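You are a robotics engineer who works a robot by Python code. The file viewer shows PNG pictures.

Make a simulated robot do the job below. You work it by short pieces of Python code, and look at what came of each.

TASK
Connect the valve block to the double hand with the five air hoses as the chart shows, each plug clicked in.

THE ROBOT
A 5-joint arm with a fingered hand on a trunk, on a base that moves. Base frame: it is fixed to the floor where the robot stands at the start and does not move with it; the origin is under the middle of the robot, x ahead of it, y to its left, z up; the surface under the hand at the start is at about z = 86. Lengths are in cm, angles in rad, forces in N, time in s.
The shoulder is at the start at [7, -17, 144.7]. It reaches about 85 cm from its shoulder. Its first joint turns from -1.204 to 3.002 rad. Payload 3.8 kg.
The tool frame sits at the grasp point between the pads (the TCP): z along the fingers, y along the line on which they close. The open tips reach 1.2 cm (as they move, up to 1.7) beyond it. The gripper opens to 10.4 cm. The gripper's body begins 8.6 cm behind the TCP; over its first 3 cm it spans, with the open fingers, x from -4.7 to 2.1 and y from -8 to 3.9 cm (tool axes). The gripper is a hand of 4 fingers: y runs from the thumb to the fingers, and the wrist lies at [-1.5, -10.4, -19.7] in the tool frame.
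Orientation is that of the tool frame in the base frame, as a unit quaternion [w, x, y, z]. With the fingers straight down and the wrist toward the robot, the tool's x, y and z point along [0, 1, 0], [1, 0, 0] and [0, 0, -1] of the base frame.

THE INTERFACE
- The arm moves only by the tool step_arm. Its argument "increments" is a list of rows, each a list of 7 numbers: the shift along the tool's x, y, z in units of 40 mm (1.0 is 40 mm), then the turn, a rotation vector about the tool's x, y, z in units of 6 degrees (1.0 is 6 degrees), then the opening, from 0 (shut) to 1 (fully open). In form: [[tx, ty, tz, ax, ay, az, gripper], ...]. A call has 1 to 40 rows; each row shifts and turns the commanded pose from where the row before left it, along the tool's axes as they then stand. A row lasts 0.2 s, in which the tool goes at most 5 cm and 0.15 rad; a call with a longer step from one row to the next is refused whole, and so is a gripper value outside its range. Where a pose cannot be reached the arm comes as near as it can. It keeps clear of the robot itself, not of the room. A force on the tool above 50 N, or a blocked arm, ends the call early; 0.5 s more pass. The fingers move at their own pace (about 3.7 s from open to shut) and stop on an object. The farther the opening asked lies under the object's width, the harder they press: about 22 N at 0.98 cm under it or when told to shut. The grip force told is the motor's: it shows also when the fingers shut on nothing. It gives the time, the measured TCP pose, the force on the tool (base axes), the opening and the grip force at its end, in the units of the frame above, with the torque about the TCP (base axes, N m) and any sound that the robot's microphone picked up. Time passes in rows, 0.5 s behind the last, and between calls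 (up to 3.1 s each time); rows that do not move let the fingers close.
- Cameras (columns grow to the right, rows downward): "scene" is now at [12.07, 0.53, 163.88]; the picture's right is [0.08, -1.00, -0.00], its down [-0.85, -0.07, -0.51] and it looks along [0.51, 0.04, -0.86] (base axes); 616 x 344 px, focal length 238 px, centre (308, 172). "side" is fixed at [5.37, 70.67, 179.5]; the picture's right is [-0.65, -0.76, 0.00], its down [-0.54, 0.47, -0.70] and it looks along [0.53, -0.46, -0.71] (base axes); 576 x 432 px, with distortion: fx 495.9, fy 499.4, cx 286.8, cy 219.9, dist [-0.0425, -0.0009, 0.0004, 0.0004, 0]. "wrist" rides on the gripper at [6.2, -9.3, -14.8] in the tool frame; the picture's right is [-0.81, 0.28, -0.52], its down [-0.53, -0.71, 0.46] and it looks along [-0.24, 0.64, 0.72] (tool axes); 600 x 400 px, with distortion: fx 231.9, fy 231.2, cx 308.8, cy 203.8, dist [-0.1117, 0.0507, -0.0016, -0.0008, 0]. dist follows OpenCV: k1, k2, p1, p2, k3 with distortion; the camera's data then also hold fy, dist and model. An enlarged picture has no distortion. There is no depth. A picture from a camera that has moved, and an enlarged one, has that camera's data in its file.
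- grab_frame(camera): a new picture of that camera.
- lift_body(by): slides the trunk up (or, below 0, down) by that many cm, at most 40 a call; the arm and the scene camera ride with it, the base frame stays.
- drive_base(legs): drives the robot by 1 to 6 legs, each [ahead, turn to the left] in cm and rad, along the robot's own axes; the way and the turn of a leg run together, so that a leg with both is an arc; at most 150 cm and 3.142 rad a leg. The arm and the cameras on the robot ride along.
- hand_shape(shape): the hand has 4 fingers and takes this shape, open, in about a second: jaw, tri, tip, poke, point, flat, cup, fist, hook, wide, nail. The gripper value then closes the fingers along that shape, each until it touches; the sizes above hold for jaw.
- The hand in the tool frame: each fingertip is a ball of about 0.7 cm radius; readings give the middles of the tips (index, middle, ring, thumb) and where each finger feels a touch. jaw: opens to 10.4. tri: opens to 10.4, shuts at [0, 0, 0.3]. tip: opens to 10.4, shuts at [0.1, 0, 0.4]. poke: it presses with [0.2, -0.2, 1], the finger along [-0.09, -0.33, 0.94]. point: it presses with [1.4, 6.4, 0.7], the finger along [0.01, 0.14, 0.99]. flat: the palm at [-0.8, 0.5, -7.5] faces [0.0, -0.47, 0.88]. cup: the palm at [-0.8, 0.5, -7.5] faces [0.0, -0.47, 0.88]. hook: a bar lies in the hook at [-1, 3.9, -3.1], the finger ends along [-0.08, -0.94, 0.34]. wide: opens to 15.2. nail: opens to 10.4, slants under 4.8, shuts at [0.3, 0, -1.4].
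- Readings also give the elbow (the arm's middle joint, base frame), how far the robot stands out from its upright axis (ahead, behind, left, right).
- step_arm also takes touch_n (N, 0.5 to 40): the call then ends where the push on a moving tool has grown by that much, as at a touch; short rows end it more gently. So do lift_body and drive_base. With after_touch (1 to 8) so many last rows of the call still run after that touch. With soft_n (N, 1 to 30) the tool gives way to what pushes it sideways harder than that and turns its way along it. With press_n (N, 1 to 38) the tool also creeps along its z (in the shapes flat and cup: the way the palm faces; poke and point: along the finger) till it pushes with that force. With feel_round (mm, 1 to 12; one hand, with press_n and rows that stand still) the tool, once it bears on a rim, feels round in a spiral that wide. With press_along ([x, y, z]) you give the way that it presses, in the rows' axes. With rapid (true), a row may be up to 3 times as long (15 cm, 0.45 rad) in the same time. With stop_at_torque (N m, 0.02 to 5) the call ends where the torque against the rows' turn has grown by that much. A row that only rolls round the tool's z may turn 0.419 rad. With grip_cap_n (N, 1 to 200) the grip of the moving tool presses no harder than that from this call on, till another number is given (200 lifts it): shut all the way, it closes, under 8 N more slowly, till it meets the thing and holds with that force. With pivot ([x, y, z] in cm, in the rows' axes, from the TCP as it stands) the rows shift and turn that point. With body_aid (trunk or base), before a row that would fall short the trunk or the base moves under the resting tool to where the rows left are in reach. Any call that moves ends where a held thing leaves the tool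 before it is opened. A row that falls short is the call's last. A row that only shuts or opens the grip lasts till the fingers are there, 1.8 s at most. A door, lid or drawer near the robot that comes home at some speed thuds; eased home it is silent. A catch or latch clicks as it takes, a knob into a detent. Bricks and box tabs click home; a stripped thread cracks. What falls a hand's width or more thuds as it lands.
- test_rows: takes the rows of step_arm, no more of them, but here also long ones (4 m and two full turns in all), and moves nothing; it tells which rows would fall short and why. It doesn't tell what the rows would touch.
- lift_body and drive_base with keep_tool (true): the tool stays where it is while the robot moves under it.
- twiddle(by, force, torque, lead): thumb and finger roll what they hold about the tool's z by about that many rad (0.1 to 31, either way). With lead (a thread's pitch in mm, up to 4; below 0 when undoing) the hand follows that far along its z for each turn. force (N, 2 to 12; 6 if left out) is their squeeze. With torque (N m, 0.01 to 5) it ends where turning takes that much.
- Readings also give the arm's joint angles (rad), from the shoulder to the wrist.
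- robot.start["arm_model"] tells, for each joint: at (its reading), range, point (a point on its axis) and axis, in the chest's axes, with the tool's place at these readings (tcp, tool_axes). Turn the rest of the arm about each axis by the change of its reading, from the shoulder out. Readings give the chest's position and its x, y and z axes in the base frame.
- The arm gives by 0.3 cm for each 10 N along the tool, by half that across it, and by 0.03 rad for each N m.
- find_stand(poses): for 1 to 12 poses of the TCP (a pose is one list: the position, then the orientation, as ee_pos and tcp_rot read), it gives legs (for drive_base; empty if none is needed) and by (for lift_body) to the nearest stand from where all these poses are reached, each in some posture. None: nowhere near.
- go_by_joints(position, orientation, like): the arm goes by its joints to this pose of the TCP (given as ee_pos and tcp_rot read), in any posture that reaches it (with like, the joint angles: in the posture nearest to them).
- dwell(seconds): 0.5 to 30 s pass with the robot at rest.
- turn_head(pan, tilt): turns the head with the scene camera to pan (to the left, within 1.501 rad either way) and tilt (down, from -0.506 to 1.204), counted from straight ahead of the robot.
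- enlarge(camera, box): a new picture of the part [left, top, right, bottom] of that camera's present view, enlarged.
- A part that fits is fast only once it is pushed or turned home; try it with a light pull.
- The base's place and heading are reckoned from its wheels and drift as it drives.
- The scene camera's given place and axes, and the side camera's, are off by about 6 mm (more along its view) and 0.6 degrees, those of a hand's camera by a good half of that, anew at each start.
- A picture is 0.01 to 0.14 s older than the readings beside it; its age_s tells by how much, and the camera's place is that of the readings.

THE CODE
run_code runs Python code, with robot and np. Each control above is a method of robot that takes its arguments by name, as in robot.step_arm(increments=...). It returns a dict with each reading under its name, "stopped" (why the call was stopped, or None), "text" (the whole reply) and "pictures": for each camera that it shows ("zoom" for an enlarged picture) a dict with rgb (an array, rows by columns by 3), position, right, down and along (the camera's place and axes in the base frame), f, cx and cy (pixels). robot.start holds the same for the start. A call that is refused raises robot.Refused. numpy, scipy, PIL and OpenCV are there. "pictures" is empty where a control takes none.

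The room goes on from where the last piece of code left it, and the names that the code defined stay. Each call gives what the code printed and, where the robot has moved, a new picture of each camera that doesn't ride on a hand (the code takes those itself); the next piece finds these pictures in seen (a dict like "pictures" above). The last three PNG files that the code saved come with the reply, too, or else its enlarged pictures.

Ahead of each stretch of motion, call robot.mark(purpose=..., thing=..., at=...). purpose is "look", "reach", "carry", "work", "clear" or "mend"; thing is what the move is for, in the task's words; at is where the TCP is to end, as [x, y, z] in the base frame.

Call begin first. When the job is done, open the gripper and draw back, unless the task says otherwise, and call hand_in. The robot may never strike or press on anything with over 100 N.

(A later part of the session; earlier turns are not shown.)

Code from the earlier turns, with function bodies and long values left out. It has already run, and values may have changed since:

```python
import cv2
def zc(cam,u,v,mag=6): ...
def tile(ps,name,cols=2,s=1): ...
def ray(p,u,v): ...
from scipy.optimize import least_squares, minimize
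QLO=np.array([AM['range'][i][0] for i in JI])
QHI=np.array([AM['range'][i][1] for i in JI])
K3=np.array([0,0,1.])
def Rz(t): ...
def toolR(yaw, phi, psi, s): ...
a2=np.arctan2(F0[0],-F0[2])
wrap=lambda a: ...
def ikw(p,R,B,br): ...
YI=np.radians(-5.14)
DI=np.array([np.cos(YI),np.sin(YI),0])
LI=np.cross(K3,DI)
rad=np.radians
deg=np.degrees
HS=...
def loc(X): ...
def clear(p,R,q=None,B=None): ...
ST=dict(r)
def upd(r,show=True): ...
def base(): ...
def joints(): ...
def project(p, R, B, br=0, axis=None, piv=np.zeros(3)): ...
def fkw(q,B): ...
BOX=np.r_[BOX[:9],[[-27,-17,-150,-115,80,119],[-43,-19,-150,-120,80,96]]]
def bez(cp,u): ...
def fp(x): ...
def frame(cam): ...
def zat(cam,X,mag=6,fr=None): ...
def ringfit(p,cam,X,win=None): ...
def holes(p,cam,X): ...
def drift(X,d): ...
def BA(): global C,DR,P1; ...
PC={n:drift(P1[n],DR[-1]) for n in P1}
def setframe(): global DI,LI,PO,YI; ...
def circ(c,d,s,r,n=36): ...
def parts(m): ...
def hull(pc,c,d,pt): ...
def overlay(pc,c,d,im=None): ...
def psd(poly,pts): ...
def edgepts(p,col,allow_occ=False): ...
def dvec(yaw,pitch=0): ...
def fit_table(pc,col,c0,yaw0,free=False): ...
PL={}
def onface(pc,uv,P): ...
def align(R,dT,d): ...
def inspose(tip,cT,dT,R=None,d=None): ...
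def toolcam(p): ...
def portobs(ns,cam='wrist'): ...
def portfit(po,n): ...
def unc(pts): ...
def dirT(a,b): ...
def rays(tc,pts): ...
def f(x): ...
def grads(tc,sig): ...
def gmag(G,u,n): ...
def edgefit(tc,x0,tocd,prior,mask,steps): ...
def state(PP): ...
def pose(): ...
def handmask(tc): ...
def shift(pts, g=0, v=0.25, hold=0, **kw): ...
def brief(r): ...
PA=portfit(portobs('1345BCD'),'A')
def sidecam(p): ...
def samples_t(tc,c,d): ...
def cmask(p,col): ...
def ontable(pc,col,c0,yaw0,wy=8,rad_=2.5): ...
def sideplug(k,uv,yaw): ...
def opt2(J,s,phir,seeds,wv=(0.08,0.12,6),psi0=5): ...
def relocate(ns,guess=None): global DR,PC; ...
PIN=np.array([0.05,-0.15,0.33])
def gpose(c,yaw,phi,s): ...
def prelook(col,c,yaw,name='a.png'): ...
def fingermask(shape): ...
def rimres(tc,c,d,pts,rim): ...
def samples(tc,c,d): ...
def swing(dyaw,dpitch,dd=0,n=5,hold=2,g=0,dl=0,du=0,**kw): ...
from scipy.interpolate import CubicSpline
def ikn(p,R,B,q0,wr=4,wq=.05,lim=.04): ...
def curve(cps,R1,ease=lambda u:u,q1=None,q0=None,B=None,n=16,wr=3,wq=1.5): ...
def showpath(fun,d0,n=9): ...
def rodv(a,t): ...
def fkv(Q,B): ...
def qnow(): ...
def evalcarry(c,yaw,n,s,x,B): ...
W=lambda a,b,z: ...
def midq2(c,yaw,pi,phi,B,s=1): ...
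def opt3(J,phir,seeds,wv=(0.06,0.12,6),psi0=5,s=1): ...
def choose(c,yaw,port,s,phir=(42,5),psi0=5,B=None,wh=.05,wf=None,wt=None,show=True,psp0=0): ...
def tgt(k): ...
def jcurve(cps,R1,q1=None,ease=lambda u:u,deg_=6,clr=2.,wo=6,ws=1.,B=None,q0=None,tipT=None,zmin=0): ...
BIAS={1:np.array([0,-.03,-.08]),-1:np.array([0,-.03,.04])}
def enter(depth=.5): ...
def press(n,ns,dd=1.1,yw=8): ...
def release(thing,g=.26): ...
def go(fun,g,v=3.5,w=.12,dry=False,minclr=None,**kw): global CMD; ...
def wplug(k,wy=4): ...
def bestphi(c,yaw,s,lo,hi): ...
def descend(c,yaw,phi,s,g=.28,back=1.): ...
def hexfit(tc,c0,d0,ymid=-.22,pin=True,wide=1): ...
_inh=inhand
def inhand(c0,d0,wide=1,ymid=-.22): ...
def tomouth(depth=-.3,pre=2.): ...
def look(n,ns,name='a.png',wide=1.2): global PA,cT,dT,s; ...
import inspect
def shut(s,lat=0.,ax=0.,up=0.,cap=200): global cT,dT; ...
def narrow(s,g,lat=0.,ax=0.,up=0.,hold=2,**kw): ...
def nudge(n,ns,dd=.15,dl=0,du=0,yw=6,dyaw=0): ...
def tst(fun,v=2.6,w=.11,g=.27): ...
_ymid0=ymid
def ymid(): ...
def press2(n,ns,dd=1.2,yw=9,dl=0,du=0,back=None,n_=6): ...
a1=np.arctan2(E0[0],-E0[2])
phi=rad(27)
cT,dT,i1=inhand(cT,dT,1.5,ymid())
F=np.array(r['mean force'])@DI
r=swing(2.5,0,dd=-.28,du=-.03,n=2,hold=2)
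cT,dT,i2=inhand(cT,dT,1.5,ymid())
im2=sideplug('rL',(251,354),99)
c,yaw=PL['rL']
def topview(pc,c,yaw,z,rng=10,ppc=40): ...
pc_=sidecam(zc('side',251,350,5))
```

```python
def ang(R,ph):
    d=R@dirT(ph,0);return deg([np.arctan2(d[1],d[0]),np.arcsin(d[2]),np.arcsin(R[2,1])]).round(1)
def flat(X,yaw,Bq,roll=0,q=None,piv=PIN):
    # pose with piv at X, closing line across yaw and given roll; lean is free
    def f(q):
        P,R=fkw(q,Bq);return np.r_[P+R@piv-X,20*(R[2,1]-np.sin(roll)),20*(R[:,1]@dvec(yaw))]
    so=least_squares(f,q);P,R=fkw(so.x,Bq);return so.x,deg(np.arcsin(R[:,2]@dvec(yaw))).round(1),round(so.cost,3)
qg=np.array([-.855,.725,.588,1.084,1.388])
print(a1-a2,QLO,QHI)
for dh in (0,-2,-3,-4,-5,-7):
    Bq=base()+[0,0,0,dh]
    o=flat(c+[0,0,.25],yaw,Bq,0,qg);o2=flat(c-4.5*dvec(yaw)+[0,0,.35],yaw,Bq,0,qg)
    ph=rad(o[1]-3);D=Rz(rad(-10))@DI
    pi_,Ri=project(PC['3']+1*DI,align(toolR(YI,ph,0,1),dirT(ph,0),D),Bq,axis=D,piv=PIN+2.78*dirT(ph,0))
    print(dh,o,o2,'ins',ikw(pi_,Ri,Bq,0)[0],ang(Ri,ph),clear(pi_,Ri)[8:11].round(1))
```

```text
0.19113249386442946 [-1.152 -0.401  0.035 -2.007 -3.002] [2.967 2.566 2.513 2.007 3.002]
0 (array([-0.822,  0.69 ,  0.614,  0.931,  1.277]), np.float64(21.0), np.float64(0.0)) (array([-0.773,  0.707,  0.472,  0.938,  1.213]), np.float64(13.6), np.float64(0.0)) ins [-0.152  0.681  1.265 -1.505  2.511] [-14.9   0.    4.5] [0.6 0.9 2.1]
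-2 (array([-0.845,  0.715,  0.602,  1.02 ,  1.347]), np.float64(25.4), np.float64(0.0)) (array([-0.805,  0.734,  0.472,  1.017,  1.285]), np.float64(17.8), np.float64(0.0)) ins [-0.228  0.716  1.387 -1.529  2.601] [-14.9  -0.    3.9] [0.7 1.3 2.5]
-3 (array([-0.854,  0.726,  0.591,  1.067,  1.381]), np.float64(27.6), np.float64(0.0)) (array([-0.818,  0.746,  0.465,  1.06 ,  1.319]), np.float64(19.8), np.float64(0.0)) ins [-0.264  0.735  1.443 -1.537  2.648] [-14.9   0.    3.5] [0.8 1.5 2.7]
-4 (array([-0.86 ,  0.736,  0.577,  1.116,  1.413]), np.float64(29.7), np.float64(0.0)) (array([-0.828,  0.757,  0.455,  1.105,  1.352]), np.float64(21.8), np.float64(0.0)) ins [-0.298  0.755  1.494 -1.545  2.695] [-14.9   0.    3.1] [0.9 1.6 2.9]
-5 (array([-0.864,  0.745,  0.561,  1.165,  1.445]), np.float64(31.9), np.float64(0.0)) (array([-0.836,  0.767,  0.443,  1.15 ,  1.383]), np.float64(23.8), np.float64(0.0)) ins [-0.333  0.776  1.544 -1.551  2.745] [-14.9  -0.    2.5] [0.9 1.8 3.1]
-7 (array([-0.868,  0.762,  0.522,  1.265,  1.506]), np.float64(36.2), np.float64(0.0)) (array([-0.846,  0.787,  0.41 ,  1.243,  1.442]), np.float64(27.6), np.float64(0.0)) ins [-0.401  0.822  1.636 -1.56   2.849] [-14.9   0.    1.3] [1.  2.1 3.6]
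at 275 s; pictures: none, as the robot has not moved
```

```python
def plan(mk,v=2.6,w=.11,g=.27):
    for q0 in (joints(),qnow(),(joints()+qnow())/2):
        fun=mk(q0);t,ps=tst(fun,v,w,g)
        if 'every' in t: break
    return fun
Bq=base()+[0,0,0,-3.5]
qh=flat(c-4.5*dvec(yaw)+[0,0,3.2],yaw,Bq,0,qg);print(qh)
ph_,Rh=fkw(qh[0],base());p,R=pose()
fun=plan(lambda q0:jcurve([p+[-1,0,4.5],W(-12,-19,98),W(-23,-23,97),ph_],Rh,q1=qh[0],clr=2.6,wo=4,zmin=92.5,ease=lambda u:np.clip((u-.05)/.9,0,1),q0=q0))
showpath(fun,dirT(phi,0),11)
robot.mark(purpose='reach',thing='red hose, valve-side plug',at=(c+[0,0,.4]).round(1).tolist())
r=go(fun,lambda u:np.where(u<.5,.26,.225),v=2.6,w=.11,minclr=1.2)
r=upd(robot.lift_body(by=-3.5),False);brief(r)
im=wplug('rL');tile([im,frame('wrist')],'a.png',2,1.2)
```

```text
(array([-0.844,  0.781,  0.422,  1.213,  1.423]), np.float64(26.4), np.float64(0.0))
22 would fall short: row 17, 22 (row 17: the arm is stretched; short by 1.1 cm and 0.052 rad; another posture of 
22 would fall short: row 16, 18, 19, 20, 21 (row 16: the arm is stretched; short by 2.2 cm and 0.105 rad; no clea
22 would fall short: row 16, 18, 19, 20, 21 (row 16: the arm is stretched; short by 2.2 cm and 0.105 rad; no clea
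[ -2.1 -17.9  92. ] [-0.48  0.84  1.28 -1.07  2.69] [-3. -0.  3.] 1.6
[ -3.4 -18.2  93.6] [-0.75  0.98  1.39 -0.78  2.89] [ 8.  4. -4.] 2.4
[ -4.3 -18.6  94.2] [-0.92  1.09  1.34 -0.4   2.95] [ 20.   2. -12.] 2.7
[ -5.6 -19.2  94.8] [-0.98  1.13  1.18  0.01  2.87] [ 33.   2. -20.] 3.3
[ -7.9 -20.1  95.8] [-0.97  1.1   0.98  0.4   2.69] [ 46.   6. -24.] 4.9
[-11.5 -20.8  96.6] [-0.93  1.03  0.81  0.71  2.45] [ 59.  10. -23.] 7.6
[-15.6 -21.4  96.6] [-0.9   0.97  0.7   0.92  2.19] [ 71.  12. -18.] 9.7
[-19.3 -22.2  96.1] [-0.89  0.91  0.62  1.04  1.95] [ 82.  11. -12.] 9.5
[-22.4 -23.3  95.5] [-0.89  0.87  0.56  1.12  1.74] [90.  8. -7.] 9.3
[-24.8 -24.4  94.8] [-0.87  0.82  0.49  1.19  1.57] [96.  4. -3.] 8.8
[-26.7 -25.4  93.7] [-0.84  0.78  0.42  1.21  1.42] [99. -1. -0.] 7.6
rows 22 qmin [-0.984  0.781  0.422 -1.032  1.424] qmax [-0.522  1.129  1.39   1.213  2.955] dq 0.16 hand clr 1.81 arm clr 10.8 e 0.001
clock: 280.2 ; ee_pos: [50.25, 36.4, 93.75] ; force: [0.2, -0.5, 0.3] ; wrist_torque: [0.02, 0.02, 0.02] ; finger_gap: 2.56 ; gripper_force: 0.1 ; fingertips: [[0.06, 1.89, 0.4], [-0.88, -0.43, -4.74], [-2.5, -0.65, -5.48], [-0.02, -1.94, 0.25]]
err [-0.335 -0.083 -0.016] [0.261 0.254 0.115]
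clock: 281.3 ; ee_pos: [50.06, 36.37, 90.15] ; force: [-0.3, 0.1, 0.2] ; wrist_torque: [0.05, -0.03, -0.02] ; finger_gap: 2.56 ; gripper_force: 0.1 ; fingertips: [[0.06, 1.89, 0.4], [-0.88, -0.43, -4.74], [-2.5, -0.65, -5.48], [-0.02, -1.94, 0.25]]
r [49.855 40.88  86.7  ] yaw 99.4 cost 0.61 n 126
was [49.738 41.081 86.7  ] 98.6
at 281 s; pictures: scene, side, a.png
```

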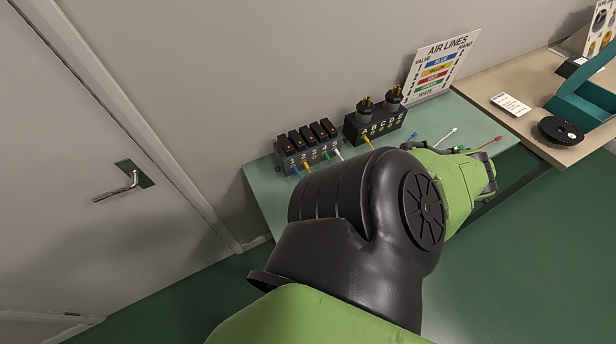

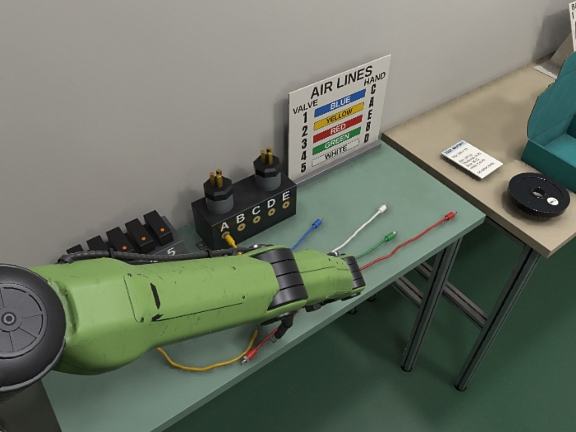

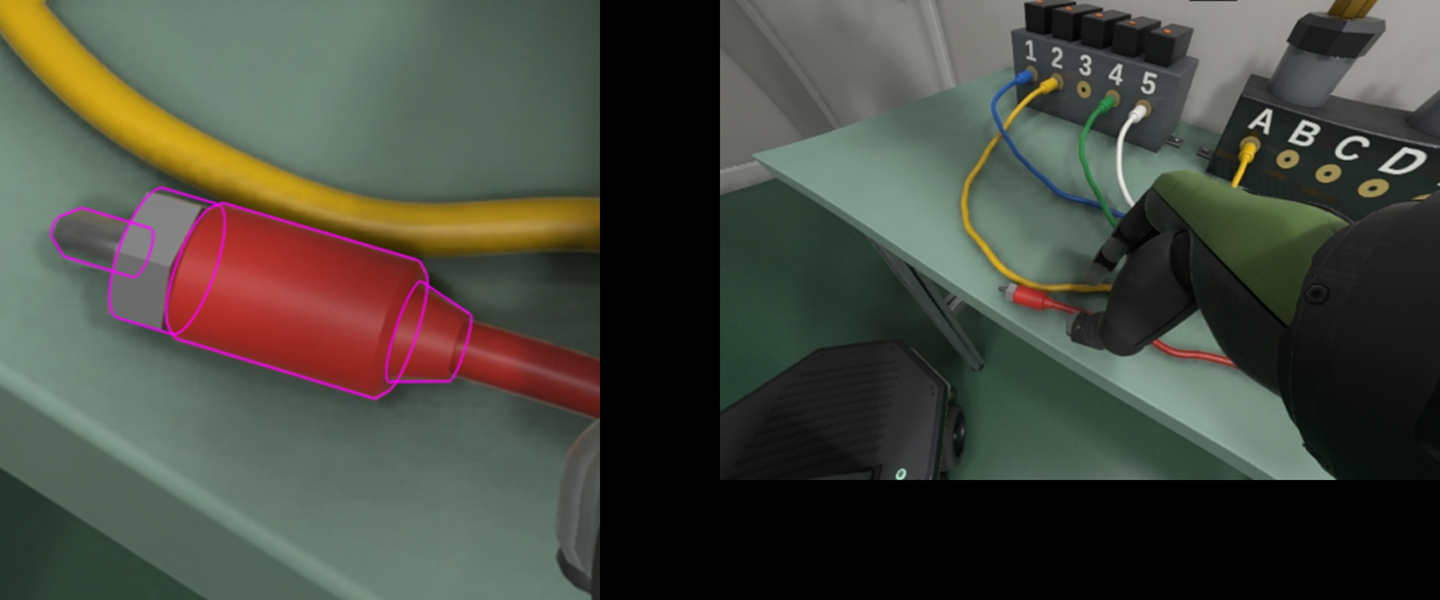

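```python
c,yaw=PL['rL'];d=dvec(yaw);lt=-np.cross(K3,d)
def flatpath(cps,yaw,roll=0,q0=None,n=12,piv=PIN,blend=1.5):
    B=base();q0=joints() if q0 is None else q0;P,R=fkw(q0,B);X0=P+R@piv
    off=X0-(pose()[0]+pose()[1]@piv)
    y0=np.arctan2(R[1,1],R[0,1]);y0=yaw+wrap(2*(y0+np.pi/2-yaw))/2;r0=np.arcsin(R[2,1]);us=np.linspace(0,1,n+1);qs=[q0]
    for u in us[1:]:
        e=min(1,u*blend);qs.append(flat(bez([X0]+[x+off for x in cps],u),y0+(yaw-y0)*e,B,r0+(roll-r0)*e,qs[-1],piv)[0])
    sp=CubicSpline(us,qs);f=lambda u:fkw(sp(u),B);f.q=sp;return f
X1=c-4.7*d-.68*lt
fun=plan(lambda q0:flatpath([X1+[0,0,2],X1+[0,0,1],X1-[0,0,.1]],yaw,rad(-1.5),q0),.5,.12,.225)
showpath(fun,dirT(phi,0),4)
r=go(fun,.225,v=.5,touch_n=2.2)
p,R=pose();X=p+R@PIN-c;print(X@d,X@lt,X[2])
tile([zc('wrist',290,250,3),frame('wrist')],'a.png',2,1.3)
```

```text
9 every row is in reach fingertips at the last pose, as now bent (base frame): [[52.0, 36.6, 86.6], [50.2, 33.7,
[-27.1 -25.5  90.4] [-0.85  0.78  0.42  1.22  1.43] [99. -0. -0.] 4.3
[-27.1 -25.8  89.2] [-0.86  0.78  0.46  1.15  1.39] [99. -3. -1.] 3.3
[-27.1 -25.8  88.2] [-0.87  0.77  0.5   1.08  1.36] [100.  -6.  -2.] 2.3
[-27.1 -25.8  87.1] [-0.86  0.76  0.51  1.03  1.32] [100.  -8.  -1.] 1.2
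rows 9 qmin [-0.867  0.761  0.424  1.026  1.324] qmax [-0.852  0.78   0.514  1.213  1.423] dq 0.03 hand clr 1.23 arm clr 14.0 e 0.0
clock: 283.8 ; ee_pos: [50.27, 36.12, 87.32] ; force: [0.5, -0.1, 2.8] ; wrist_torque: [-0.05, -0.06, -0.01] ; finger_gap: 2.4 ; gripper_force: 0.1 ; fingertips: [[0.01, 1.79, 0.41], [-0.88, -0.43, -4.74], [-2.5, -0.65, -5.48], [-0.02, -1.94, 0.25]] ; touch: [[-0.51, 1.89, 1.06], -, -, -] ; stopped in row 9: the force on the tool changed by as much as was asked; the commanded pose now lies on the row's line, as far along as the tool got
err [ 0.076 -0.062 -0.044] [ 0.322 -0.273 -0.061]
-4.740648130273644 -0.610620468326441 0.08247452295998414
at 284 s; pictures: scene, side, a.png
```

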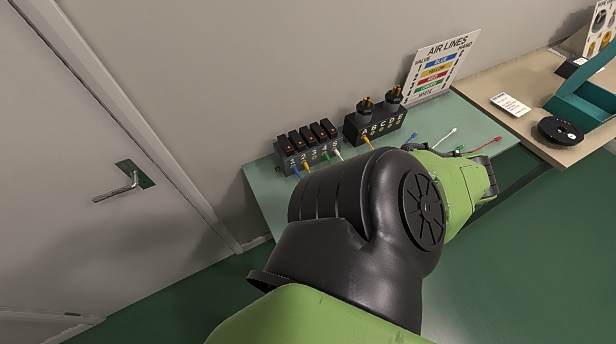

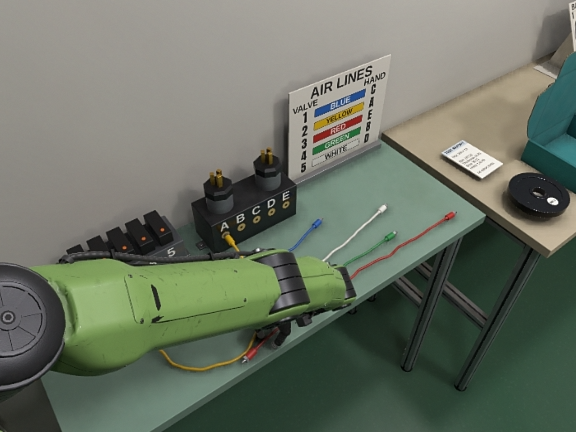

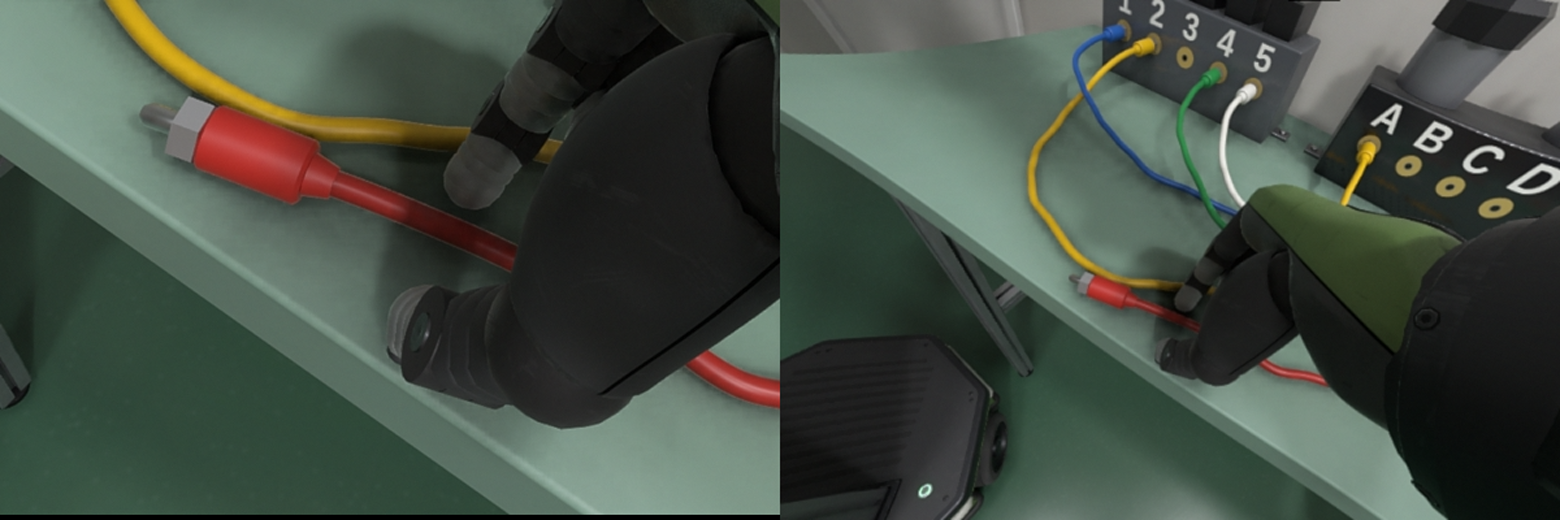

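```python
zz=np.array([0,0,X[2]+.13])
fun=plan(lambda q0:flatpath([c-4.2*d+.1*lt+zz+[0,0,.06],c-2.5*d+.05*lt+zz,c-.05*lt+zz],yaw,rad(-1.5),q0),.6,.12,.225)
showpath(fun,dirT(phi,0),4)
r=go(fun,.225,v=.6,touch_n=5)
p,R=pose();X=p+R@PIN-c;print(X@d,X@lt,X[2]);phi=np.arcsin(R[:,2]@d);print(deg(phi))
cc,yy=prelook('r',c,yaw)
```

```text
11 every row is in reach fingertips at the last pose, as now bent (base frame): [[51.7, 41.3, 86.9], [50.1, 37.8,
[-26.9 -25.7  87.3] [-0.85  0.76  0.5   1.04  1.32] [100.  -8.  -1.] 1.4
[-26.7 -24.7  87.4] [-0.86  0.77  0.54  1.03  1.35] [100.  -6.  -1.] 1.5
[-27.  -23.1  87.4] [-0.88  0.76  0.59  1.03  1.38] [99. -3. -2.] 1.5
[-27.6 -21.   87.4] [-0.89  0.75  0.65  1.04  1.41] [99.  1. -2.] 1.5
rows 11 qmin [-0.895  0.753  0.51   1.033  1.33 ] qmax [-0.855  0.767  0.648  1.039  1.407] dq 0.02 hand clr 1.41 arm clr 12.9 e 0.0
clock: 286.4 ; ee_pos: [50.09, 40.74, 87.39] ; force: [-0.1, -1.4, 1.8] ; wrist_torque: [-0.01, -0.01, -0.04] ; finger_gap: 2.49 ; gripper_force: 0.0 ; fingertips: [[0.01, 1.79, 0.41], [-0.88, -0.43, -4.74], [-2.5, -0.65, -5.48], [-0.02, -1.94, 0.25]] ; touch: [[-0.61, 1.94, 1.12], -, -, -]
err [-0.058 -0.218 -0.106] [-0.367  0.226  0.046]
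-0.013697506428976892 -0.022661867279190916 0.31195379775671483
27.45853658000418
plug [49.718 40.825 87.144] yaw 99.1 tool [ 0.093 -0.276  0.208] dyaw 0.3 axial 0.02 lat 0.13 up -0.13 cost 0.56
at 286 s; pictures: scene, side, a.png
```

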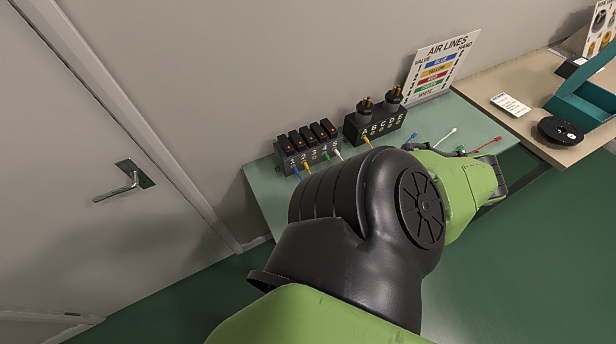

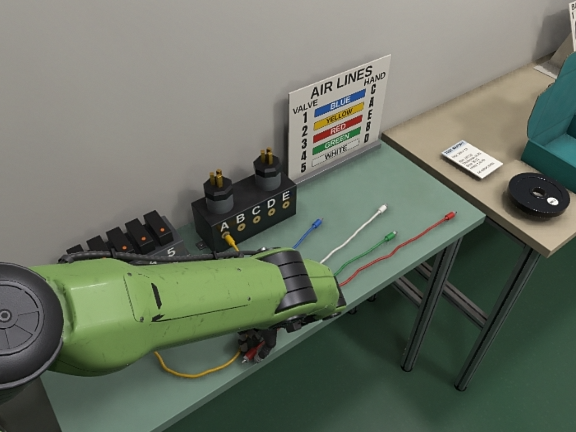

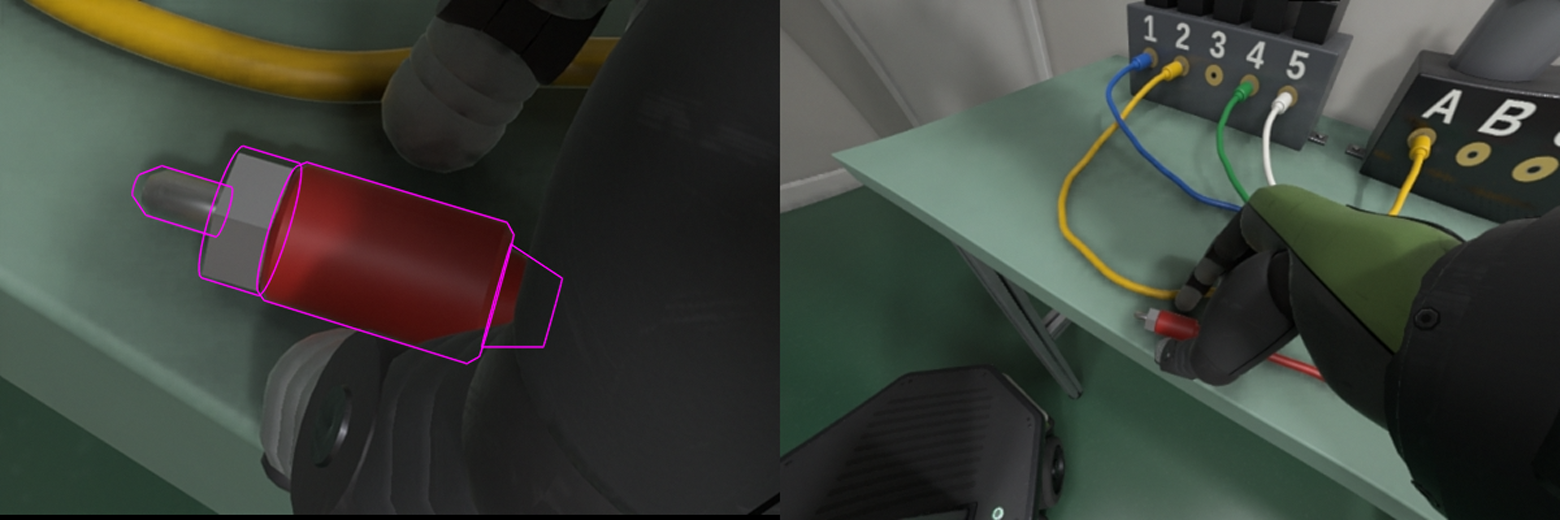

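```python
r=narrow(1,.18,lat=-.03,ax=0,up=-.16)
Fz=r['mean force'][2]
ok=shut(1,lat=0,ax=0,up=float(np.clip((Fz-2.8)*.05,-.12,.05)));print(ok)
p,R=pose()
cT,dT,im=inhand(cT,dT,1.3,ymid())
pa,Ra=inspose(PC['3']-1.3*DI+[0,0,.35],cT+[-.05,0,.1],dirT(phi-rad(3),rad(-3.5)),toolR(YI,phi,0,1))
print(dirT(phi-rad(3),rad(-3.5)),dT)
fun=plan(lambda q0:jcurve([p+[0,0,6],W(-25,-19,97),W(-14,-11,97),W(-7.5,-9,95),pa],Ra,clr=2.2,wo=4,zmin=91,tipT=cT+2.78*dT,ease=lambda u:u**1.5,q0=q0),2.,.1,0)
showpath(fun,dT,11)
```

```text
clock: 288.1 ; ee_pos: [49.88, 40.8, 87.26] ; force: [-0.3, -0.2, -0.5] ; mean force: [0.3, -0.27, 1.37] ; wrist_torque: [-0.01, -0.02, -0.03] ; finger_gap: 2.07 ; gripper_force: 0.1 ; fingertips: [[0.12, 1.39, 0.26], [-0.82, -0.3, -5.2], [-2.49, -0.59, -6.06], [-0.06, -1.55, 0.2]]
clock: 290.1 ; ee_pos: [49.9, 40.8, 87.27] ; force: [-0.1, 0.3, 0.7] ; mean force: [-0.1, 0.08, 1.22] ; wrist_torque: [0.03, -0.03, -0.01] ; finger_gap: 1.0 ; gripper_force: 9.8 ; fingertips: [[0.09, 1.26, 0.35], [-0.92, -0.3, -5.56], [-2.44, -0.51, -6.43], [0.06, -1.24, 0.25]] ; touch: [[0.0, 0.82, 0.48], -, -, [-0.03, -0.65, 0.41]]
inhand c [ 0.022 -0.21   0.004] phi 27.8 yaw -0.0 tip [ 2.482 -0.212  1.299] axial 0.21 off [-0.105 -0.01   0.2  ] cost 0.56 n 77
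True
inhand c [-0.042 -0.052  0.265] phi 26.0 yaw -1.3 tip [ 2.455 -0.116  1.485] axial 0.14 off [ 0.014 -0.002 -0.028] cost 0.35 n 78
[ 0.909 -0.061  0.413] [ 0.898 -0.023  0.439]
31 every row is in reach fingertips at the last pose, as now bent (base frame): [[74.5, 49.3, 91.7], [71.4, 51.6,
[-27.7 -20.9  87.4] [-0.9   0.75  0.66  1.02  1.4 ] [101.   2.  -2.] 1.5
[-27.2 -20.9  90.1] [-0.94  0.8   0.67  1.11  1.51] [101.   7.  -3.] 4.1
[-26.  -20.3  92.2] [-0.95  0.84  0.66  1.18  1.63] [99. 12. -5.] 6.1
[-25.  -18.7  93.4] [-0.91  0.84  0.63  1.26  1.75] [95. 19. -6.] 7.0
[-23.3 -16.8  94.4] [-0.86  0.83  0.6   1.31  1.92] [88. 27. -9.] 7.5
[-19.4 -15.3  95.7] [-0.83  0.88  0.64  1.27  2.19] [ 77.  33. -17.] 7.8
[-13.4 -13.7  96.5] [-0.85  0.98  0.78  1.06  2.51] [ 61.  31. -28.] 8.1
[ -7.6 -10.7  95.1] [-0.91  1.1   1.05  0.63  2.8 ] [ 47.  21. -35.] 3.5
[-5.2 -7.9 92.4] [-0.95  1.15  1.4  -0.04  2.95] [ 35.  10. -28.] 2.2
[-5.1 -8.4 92.5] [-0.85  1.06  1.68 -0.84  2.89] [20.  4. -9.] 3.5
[-4.1 -9.  92.1] [-0.42  0.78  1.58 -1.5   2.67] [-7. -1.  4.] 3.4
at 290 s; pictures: scene, side, a.png
```

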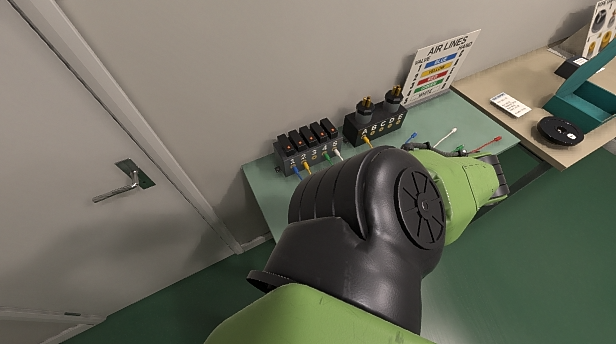

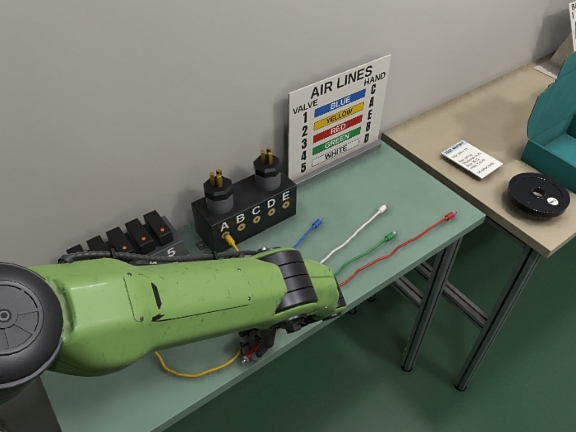

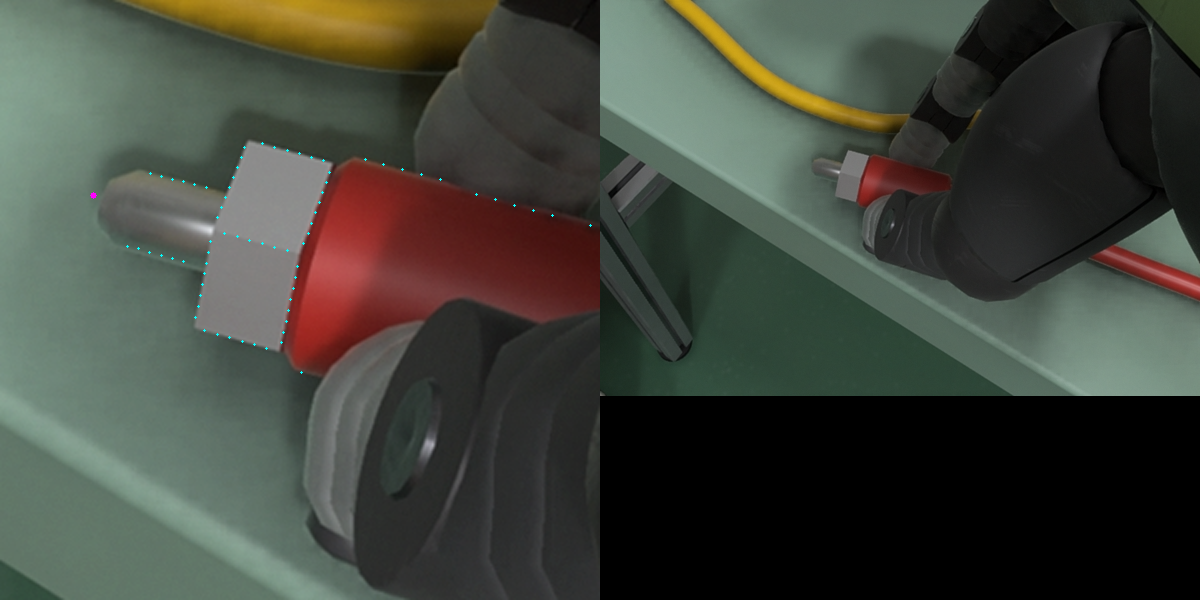

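```python
def ymid(): return .35*_ymid0()+.65*((ST['finger_gap']+(.3 if ST['gripper_force']<14 else 0))/2-.63)
BOX0=BOX.copy();print(BOX0)
def setplugs(ns):
    global BOX
    L=[]
    for n in ns:
        b=loc(PC[n])[0][1];L+=[[-4,0,b-.8,b+.8,86,92.3],[-9,-4,b-.7,b+.7,86,91.4]]
    BOX=np.r_[BOX0,L]
setplugs('1245A')
HS=np.r_[HS[:15],[[.1,1.2,.3,.75],[.1,-1.2,.25,.9]]]
for dh in (0,3.5):
    Bq=base()+[0,0,0,dh];cq=cT+[-.03,.05,.12];dq=dirT(phi-rad(3.5),rad(-3.5))
    pa,Ra=project(PC['3']-1.3*DI+[0,0,.45],align(toolR(YI,phi,0,1),dq,DI),Bq,axis=DI,piv=cq+2.78*dq)
    fun=jcurve([p+[0,0,6+dh/2],W(-24,-18,96),W(-14,-10,96),W(-7.5,-8.5,95.5),pa],Ra,clr=2.,wo=4,zmin=91.5,tipT=cT+2.78*dT,ease=lambda u:u**1.15,q0=joints(),B=Bq)
    showpath(fun,dT,11)
```

```text
[[   0.    10.   -21.3    3.3   80.    96.5]
 [   1.     9.5  -19.6    1.6   90.   100. ]
 [   0.    10.   -53.3  -28.7   80.    96.5]
 [   1.2    8.8  -51.5  -30.5   90.   103.6]
 [   3.5    6.5  -49.5  -32.5   90.   106.6]
 [   7.5   14.   -93.   -57.    80.   116.5]
 [  14.   100.  -300.   300.     0.   300. ]
 [ -30.    14.   -95.    17.    83.    86.1]
 [ -49.    14.  -220.   -97.    83.    86.1]
 [ -27.   -17.  -150.  -115.    80.   119. ]
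 [ -43.   -19.  -150.  -120.    80.    96. ]]
[-27.7 -20.9  87.4] [-0.9   0.75  0.66  1.02  1.4 ] [101.   2.  -2.] 0.3
[-27.4 -20.9  89.8] [-0.86  0.76  0.54  1.2   1.53] [97.  9. -2.] 2.6
[-26.7 -20.9  91.5] [-0.82  0.76  0.44  1.31  1.7 ] [91. 17. -4.] 4.4
[-23.7 -18.4  94.5] [-0.82  0.81  0.5   1.37  1.95] [ 85.  28. -10.] 7.4
[-19.1 -13.2  97. ] [-0.88  0.92  0.75  1.24  2.27] [ 75.  35. -21.] 7.4
[-15.7  -5.3  96.4] [-0.98  1.05  1.15  0.84  2.59] [ 61.  30. -36.] 4.8
[-14.5   1.4  93.8] [-1.05  1.13  1.57  0.19  2.84] [ 48.  16. -42.] 2.1
[-12.4   1.1  93.2] [-1.02  1.13  1.87 -0.56  2.95] [ 33.   5. -27.] 1.7
[-8.7 -4.9 95.1] [-0.87  1.03  1.93 -1.17  2.91] [15.  2. -6.] 2.7
[-6.3 -9.2 94.3] [-0.6   0.88  1.76 -1.46  2.77] [-0.  0.  4.] 2.8
[-4.2 -9.  92.2] [-0.41  0.78  1.58 -1.52  2.66] [-7. -2.  5.] -0.0
[-27.7 -20.9  90.9] [-0.9   0.75  0.66  1.02  1.4 ] [101.   2.  -2.] 3.8
[-27.3 -20.7  92.6] [-0.96  0.8   0.72  1.02  1.56] [97.  6. -6.] 5.4
[-26.2 -20.   93.6] [-0.99  0.84  0.78  0.98  1.74] [ 91.  10. -11.] 6.3
[-24.1 -18.4  94.3] [-1.    0.88  0.85  0.93  1.94] [ 84.  14. -17.] 7.0
[-21.1 -16.2  95. ] [-1.02  0.94  0.94  0.83  2.18] [ 74.  17. -24.] 7.6
[-17.4 -13.7  95.4] [-1.04  1.02  1.08  0.65  2.44] [ 63.  15. -30.] 5.3
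[-13.9 -10.9  94.9] [-1.07  1.1   1.26  0.35  2.68] [ 52.  10. -34.] 3.0
[-11.   -8.8  94.1] [-1.05  1.13  1.46 -0.04  2.85] [ 41.   5. -29.] 1.9
[-8.2 -8.3 93.9] [-0.95  1.07  1.6  -0.51  2.9 ] [ 27.   4. -18.] 2.3
[-5.9 -9.1 93.7] [-0.72  0.91  1.63 -0.98  2.81] [11.  3. -7.] 1.9
[-4.2 -9.  92.2] [-0.38  0.73  1.47 -1.37  2.66] [-7. -2.  1.] 0.2
at 290 s; pictures: none, as the robot has not moved
```

```python
robot.mark(purpose='carry',thing='red hose, plug for valve port 3',at=pa.round(1).tolist())
r=upd(robot.lift_body(by=3.4),False);brief(r)
cT,dT,im=inhand(cT,dT,1.3,ymid());p,R=pose()
assert ST['finger_gap']>.85 and ST['gripper_force']>7
cq=cT+[-.02,.02,.05];dq=dirT(np.arctan2(dT[2],dT[0])-rad(1),rad(-3.5))
pa,Ra=inspose(PC['3']-1.5*DI+[0,0,.4],cq,dq,toolR(YI,phi,0,1))
fun=plan(lambda q0:jcurve([p+[0,0,4],W(-24,-18,96),W(-14,-10,96),W(-7.5,-8.5,95.5),pa],Ra,clr=2.,wo=4,zmin=91.5,tipT=cT+2.78*dT,ease=lambda u:u**1.15,q0=q0),2.,.1,0)
showpath(fun,dT,6)
r=go(fun,0,v=2.,w=.10,minclr=0)
look('3','3')
```

```text
clock: 291.2 ; ee_pos: [49.98, 40.79, 90.5] ; force: [0.2, -0.4, -0.4] ; wrist_torque: [0.02, -0.02, 0.0] ; finger_gap: 1.0 ; gripper_force: 10.0 ; fingertips: [[0.09, 1.26, 0.35], [-0.89, -0.18, -5.91], [-2.55, -0.49, -6.56], [0.06, -1.24, 0.25]] ; touch: [[0.01, 0.83, 0.4], -, -, [0.04, -0.62, 0.45]]
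inhand c [-0.053  0.029  0.453] phi 24.0 yaw -1.7 tip [ 2.484 -0.056  1.585] axial 0.08 off [ 0.082  0.    -0.185] cost 0.50 n 79
27 every row is in reach fingertips at the last pose, as now bent (base frame): [[74.3, 49.7, 92.2], [71.2, 51.7,
[-27.7 -21.1  90.5] [-0.9   0.75  0.66  1.02  1.41] [101.   4.  -2.] 3.4
[-26.2 -20.2  93.2] [-0.98  0.83  0.76  1.    1.73] [ 92.  13. -11.] 6.0
[-21.3 -16.1  94.9] [-0.99  0.92  0.9   0.89  2.16] [ 74.  21. -23.] 7.4
[-13.8 -10.8  95. ] [-1.05  1.09  1.23  0.43  2.69] [ 51.  14. -35.] 3.0
[-8.1 -8.1 93.8] [-0.96  1.08  1.61 -0.49  2.93] [ 27.   6. -20.] 2.3
[-4.4 -8.9 92.3] [-0.38  0.73  1.49 -1.41  2.64] [-7. -1.  2.] 0.3
rows 27 qmin [-1.057  0.734  0.675 -1.415  1.444] qmax [-0.378  1.135  1.658  1.031  2.938] dq 0.16 hand clr 0.26 arm clr 10.8 e 0.001
clock: 297.9 ; ee_pos: [74.24, 51.0, 92.44] ; force: [1.2, 0.8, -0.2] ; wrist_torque: [-0.03, 0.0, 0.04] ; finger_gap: 1.03 ; gripper_force: 9.7 ; fingertips: [[0.09, 1.26, 0.35], [-0.89, -0.18, -5.91], [-2.55, -0.49, -6.56], [0.06, -1.24, 0.25]] ; touch: [[-0.06, 0.88, 0.39], -, -, [0.01, -0.74, 0.39]]
err [ 0.143 -0.171  0.069] [ 0.086  0.019 -0.335]
3 left 0.11 up 0.67 1.5 | 
inhand c [-0.072  0.04   0.408] phi 22.9 yaw -3.1 tip [ 2.484 -0.108  1.49 ] axial 0.12 off [ 0.065  0.003 -0.153] cost 0.41 n 79
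PIN depth -1.47 left 4.48 up 0.52 | yaw -0.8 pitch 0.1 roll 1.7
at 301 s; pictures: scene, side, a.png
```

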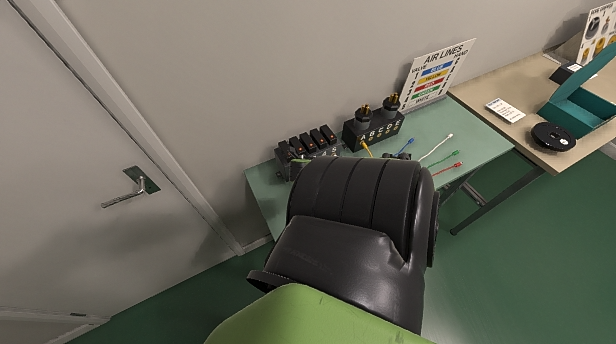

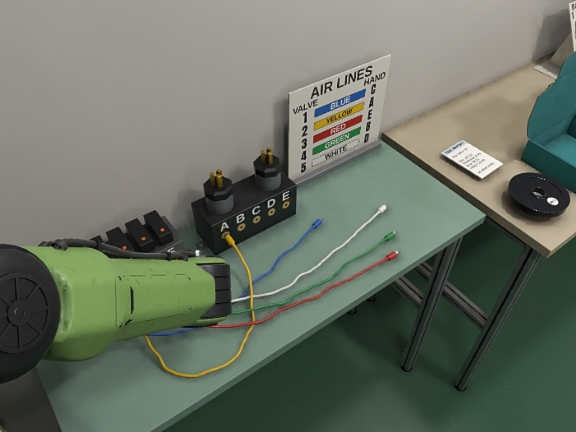

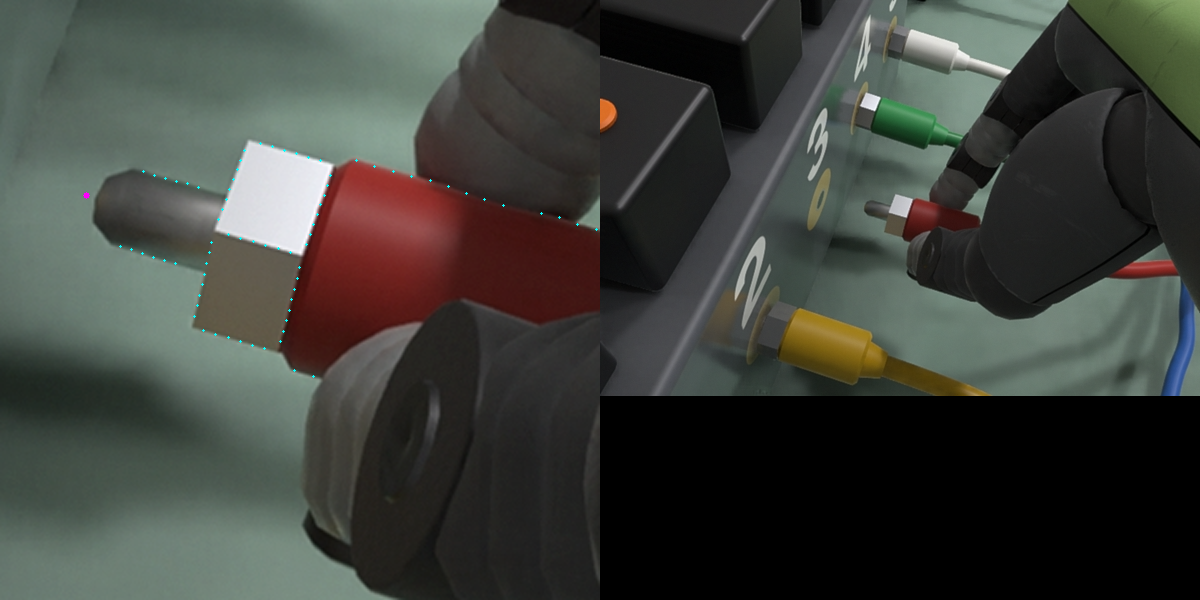

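```python
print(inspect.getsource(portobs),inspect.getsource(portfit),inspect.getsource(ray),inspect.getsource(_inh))
PA4=PA.copy()
```

```text
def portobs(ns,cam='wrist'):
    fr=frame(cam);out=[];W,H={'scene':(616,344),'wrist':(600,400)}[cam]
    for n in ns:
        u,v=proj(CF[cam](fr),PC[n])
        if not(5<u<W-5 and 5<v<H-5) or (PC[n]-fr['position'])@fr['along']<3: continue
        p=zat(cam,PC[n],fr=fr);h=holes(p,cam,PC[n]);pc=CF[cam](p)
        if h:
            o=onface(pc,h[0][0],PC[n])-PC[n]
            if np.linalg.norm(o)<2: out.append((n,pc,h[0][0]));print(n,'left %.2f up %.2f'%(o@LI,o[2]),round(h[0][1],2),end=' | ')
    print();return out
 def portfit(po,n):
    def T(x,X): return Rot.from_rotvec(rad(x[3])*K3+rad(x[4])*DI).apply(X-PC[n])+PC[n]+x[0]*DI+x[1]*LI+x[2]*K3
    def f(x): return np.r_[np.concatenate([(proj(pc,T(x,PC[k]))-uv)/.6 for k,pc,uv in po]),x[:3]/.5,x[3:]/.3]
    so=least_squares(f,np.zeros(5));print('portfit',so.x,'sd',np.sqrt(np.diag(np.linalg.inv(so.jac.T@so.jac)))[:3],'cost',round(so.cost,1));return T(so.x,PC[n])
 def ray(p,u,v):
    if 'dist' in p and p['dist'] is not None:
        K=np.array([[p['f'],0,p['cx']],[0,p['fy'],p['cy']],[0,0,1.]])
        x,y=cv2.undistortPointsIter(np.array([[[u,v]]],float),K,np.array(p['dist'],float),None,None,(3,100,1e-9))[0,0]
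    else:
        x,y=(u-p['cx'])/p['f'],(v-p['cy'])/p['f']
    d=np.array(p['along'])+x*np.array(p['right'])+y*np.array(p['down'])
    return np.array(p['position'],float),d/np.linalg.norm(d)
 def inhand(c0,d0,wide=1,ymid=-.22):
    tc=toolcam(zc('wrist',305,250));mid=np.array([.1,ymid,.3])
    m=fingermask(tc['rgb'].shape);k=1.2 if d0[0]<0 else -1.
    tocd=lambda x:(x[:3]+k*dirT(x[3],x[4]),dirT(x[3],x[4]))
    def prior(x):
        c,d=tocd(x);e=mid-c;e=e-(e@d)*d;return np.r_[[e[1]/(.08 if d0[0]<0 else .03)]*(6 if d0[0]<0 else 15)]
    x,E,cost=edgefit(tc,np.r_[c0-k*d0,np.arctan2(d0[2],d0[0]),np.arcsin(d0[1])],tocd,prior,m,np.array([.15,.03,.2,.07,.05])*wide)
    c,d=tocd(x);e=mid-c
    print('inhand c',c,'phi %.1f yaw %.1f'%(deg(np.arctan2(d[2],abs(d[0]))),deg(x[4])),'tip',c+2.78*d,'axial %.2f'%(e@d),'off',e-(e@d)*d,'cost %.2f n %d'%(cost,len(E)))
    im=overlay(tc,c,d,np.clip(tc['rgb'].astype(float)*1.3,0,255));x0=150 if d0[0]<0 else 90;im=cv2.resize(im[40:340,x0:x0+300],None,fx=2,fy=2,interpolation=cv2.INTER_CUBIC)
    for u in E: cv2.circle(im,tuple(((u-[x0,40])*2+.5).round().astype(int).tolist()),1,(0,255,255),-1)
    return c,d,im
at 301 s; pictures: none, as the robot has not moved
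```

```python
def aimport(n,prior):
    po=portobs(n)
    if not po: return prior
    o,d_=ray(po[0][1],*po[0][2]);X=o+((prior-o)@d_)*d_;e=X-prior;print('aim corr',np.array([e@DI,e@LI,e[2]]).round(2));return X
BIAS[1]=np.array([0,-.05,.02])
PA=aimport('3',PA4+4.55*LI+[0,0,.15]);s=state(PA)
robot.mark(purpose='work',thing='red hose, plug into valve port 3',at=(pa+2.4*DI).round(1).tolist())
tomouth(-.25,pre=2)
PA=aimport('3',PA)
look('3','')
```

```text
3 left 0.13 up 0.69 1.45 | 
aim corr [ 0.02 -0.03  0.02]
PIN depth -1.49 left -0.04 up 0.35 | yaw -0.8 pitch 0.1 roll 1.7
rows 3 qmin [-0.347  0.72   1.403 -1.402  2.613] qmax [-0.31   0.727  1.445 -1.396  2.628] dq 0.02 hand clr -0.12 arm clr 9.3 e 0.0
clock: 306.5 ; ee_pos: [75.62, 50.97, 92.23] ; force: [-0.3, 0.1, -0.2] ; wrist_torque: [0.02, 0.01, 0.02] ; finger_gap: 1.03 ; gripper_force: 10.1 ; fingertips: [[0.09, 1.26, 0.35], [-0.89, -0.18, -5.91], [-2.55, -0.49, -6.56], [0.06, -1.24, 0.25]] ; touch: [[0.0, 0.82, 0.34], -, -, [0.04, -0.68, 0.36]]


inhand c [-0.082  0.038  0.471] phi 21.9 yaw -3.8 tip [ 2.492 -0.148  1.506] axial 0.10 off [ 0.085  0.005 -0.21 ] cost 0.50 n 80
PIN depth -0.19 left 0.13 up 0.15 | yaw -0.9 pitch 1.0 roll 1.6
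at 310 s; pictures: scene, side, a.png
```

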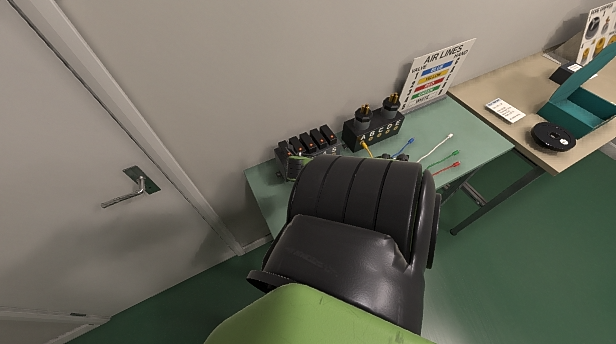

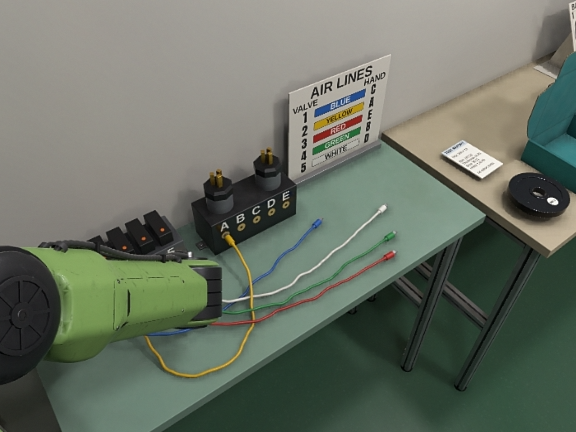

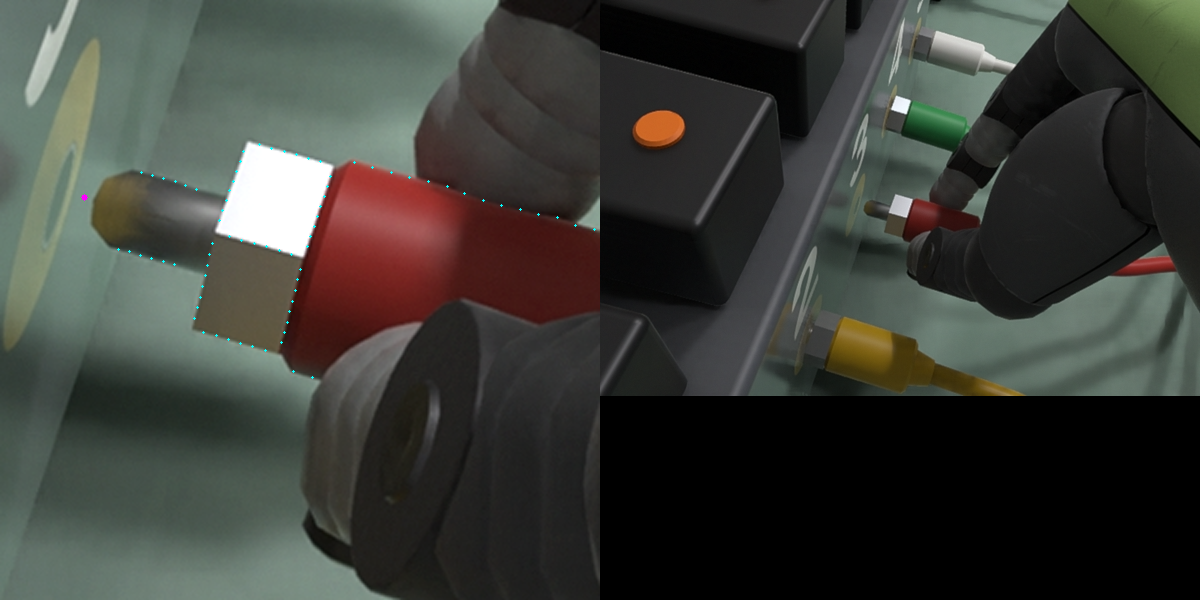

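```python
r=shift([[.05,-.1,-.07],[.78,-.1,-.07]],v=.25,hold=2,touch_n=6)
look('3','')
```

```text
clock: 315.3 ; ee_pos: [76.04, 50.59, 92.01] ; force: [-3.1, -0.8, 0.0] ; mean force: [-3.0, -0.32, -0.19] ; wrist_torque: [-0.01, 0.0, 0.01] ; finger_gap: 1.11 ; gripper_force: 17.1 ; fingertips: [[0.02, 1.11, 0.37], [-0.89, -0.18, -5.91], [-2.55, -0.49, -6.56], [0.06, -1.24, 0.25]] ; touch: [[0.1, 0.75, 0.37], -, -, [0.0, -0.69, 0.28]]

inhand c [-0.138 -0.035  0.408] phi 21.5 yaw -5.7 tip [ 2.436 -0.309  1.421] axial 0.18 off [ 0.069  0.005 -0.174] cost 0.57 n 74
PIN depth 0.36 left -0.04 up -0.11 | yaw 1.0 pitch 1.3 roll 1.7
at 315 s; pictures: scene, side, a.png
```

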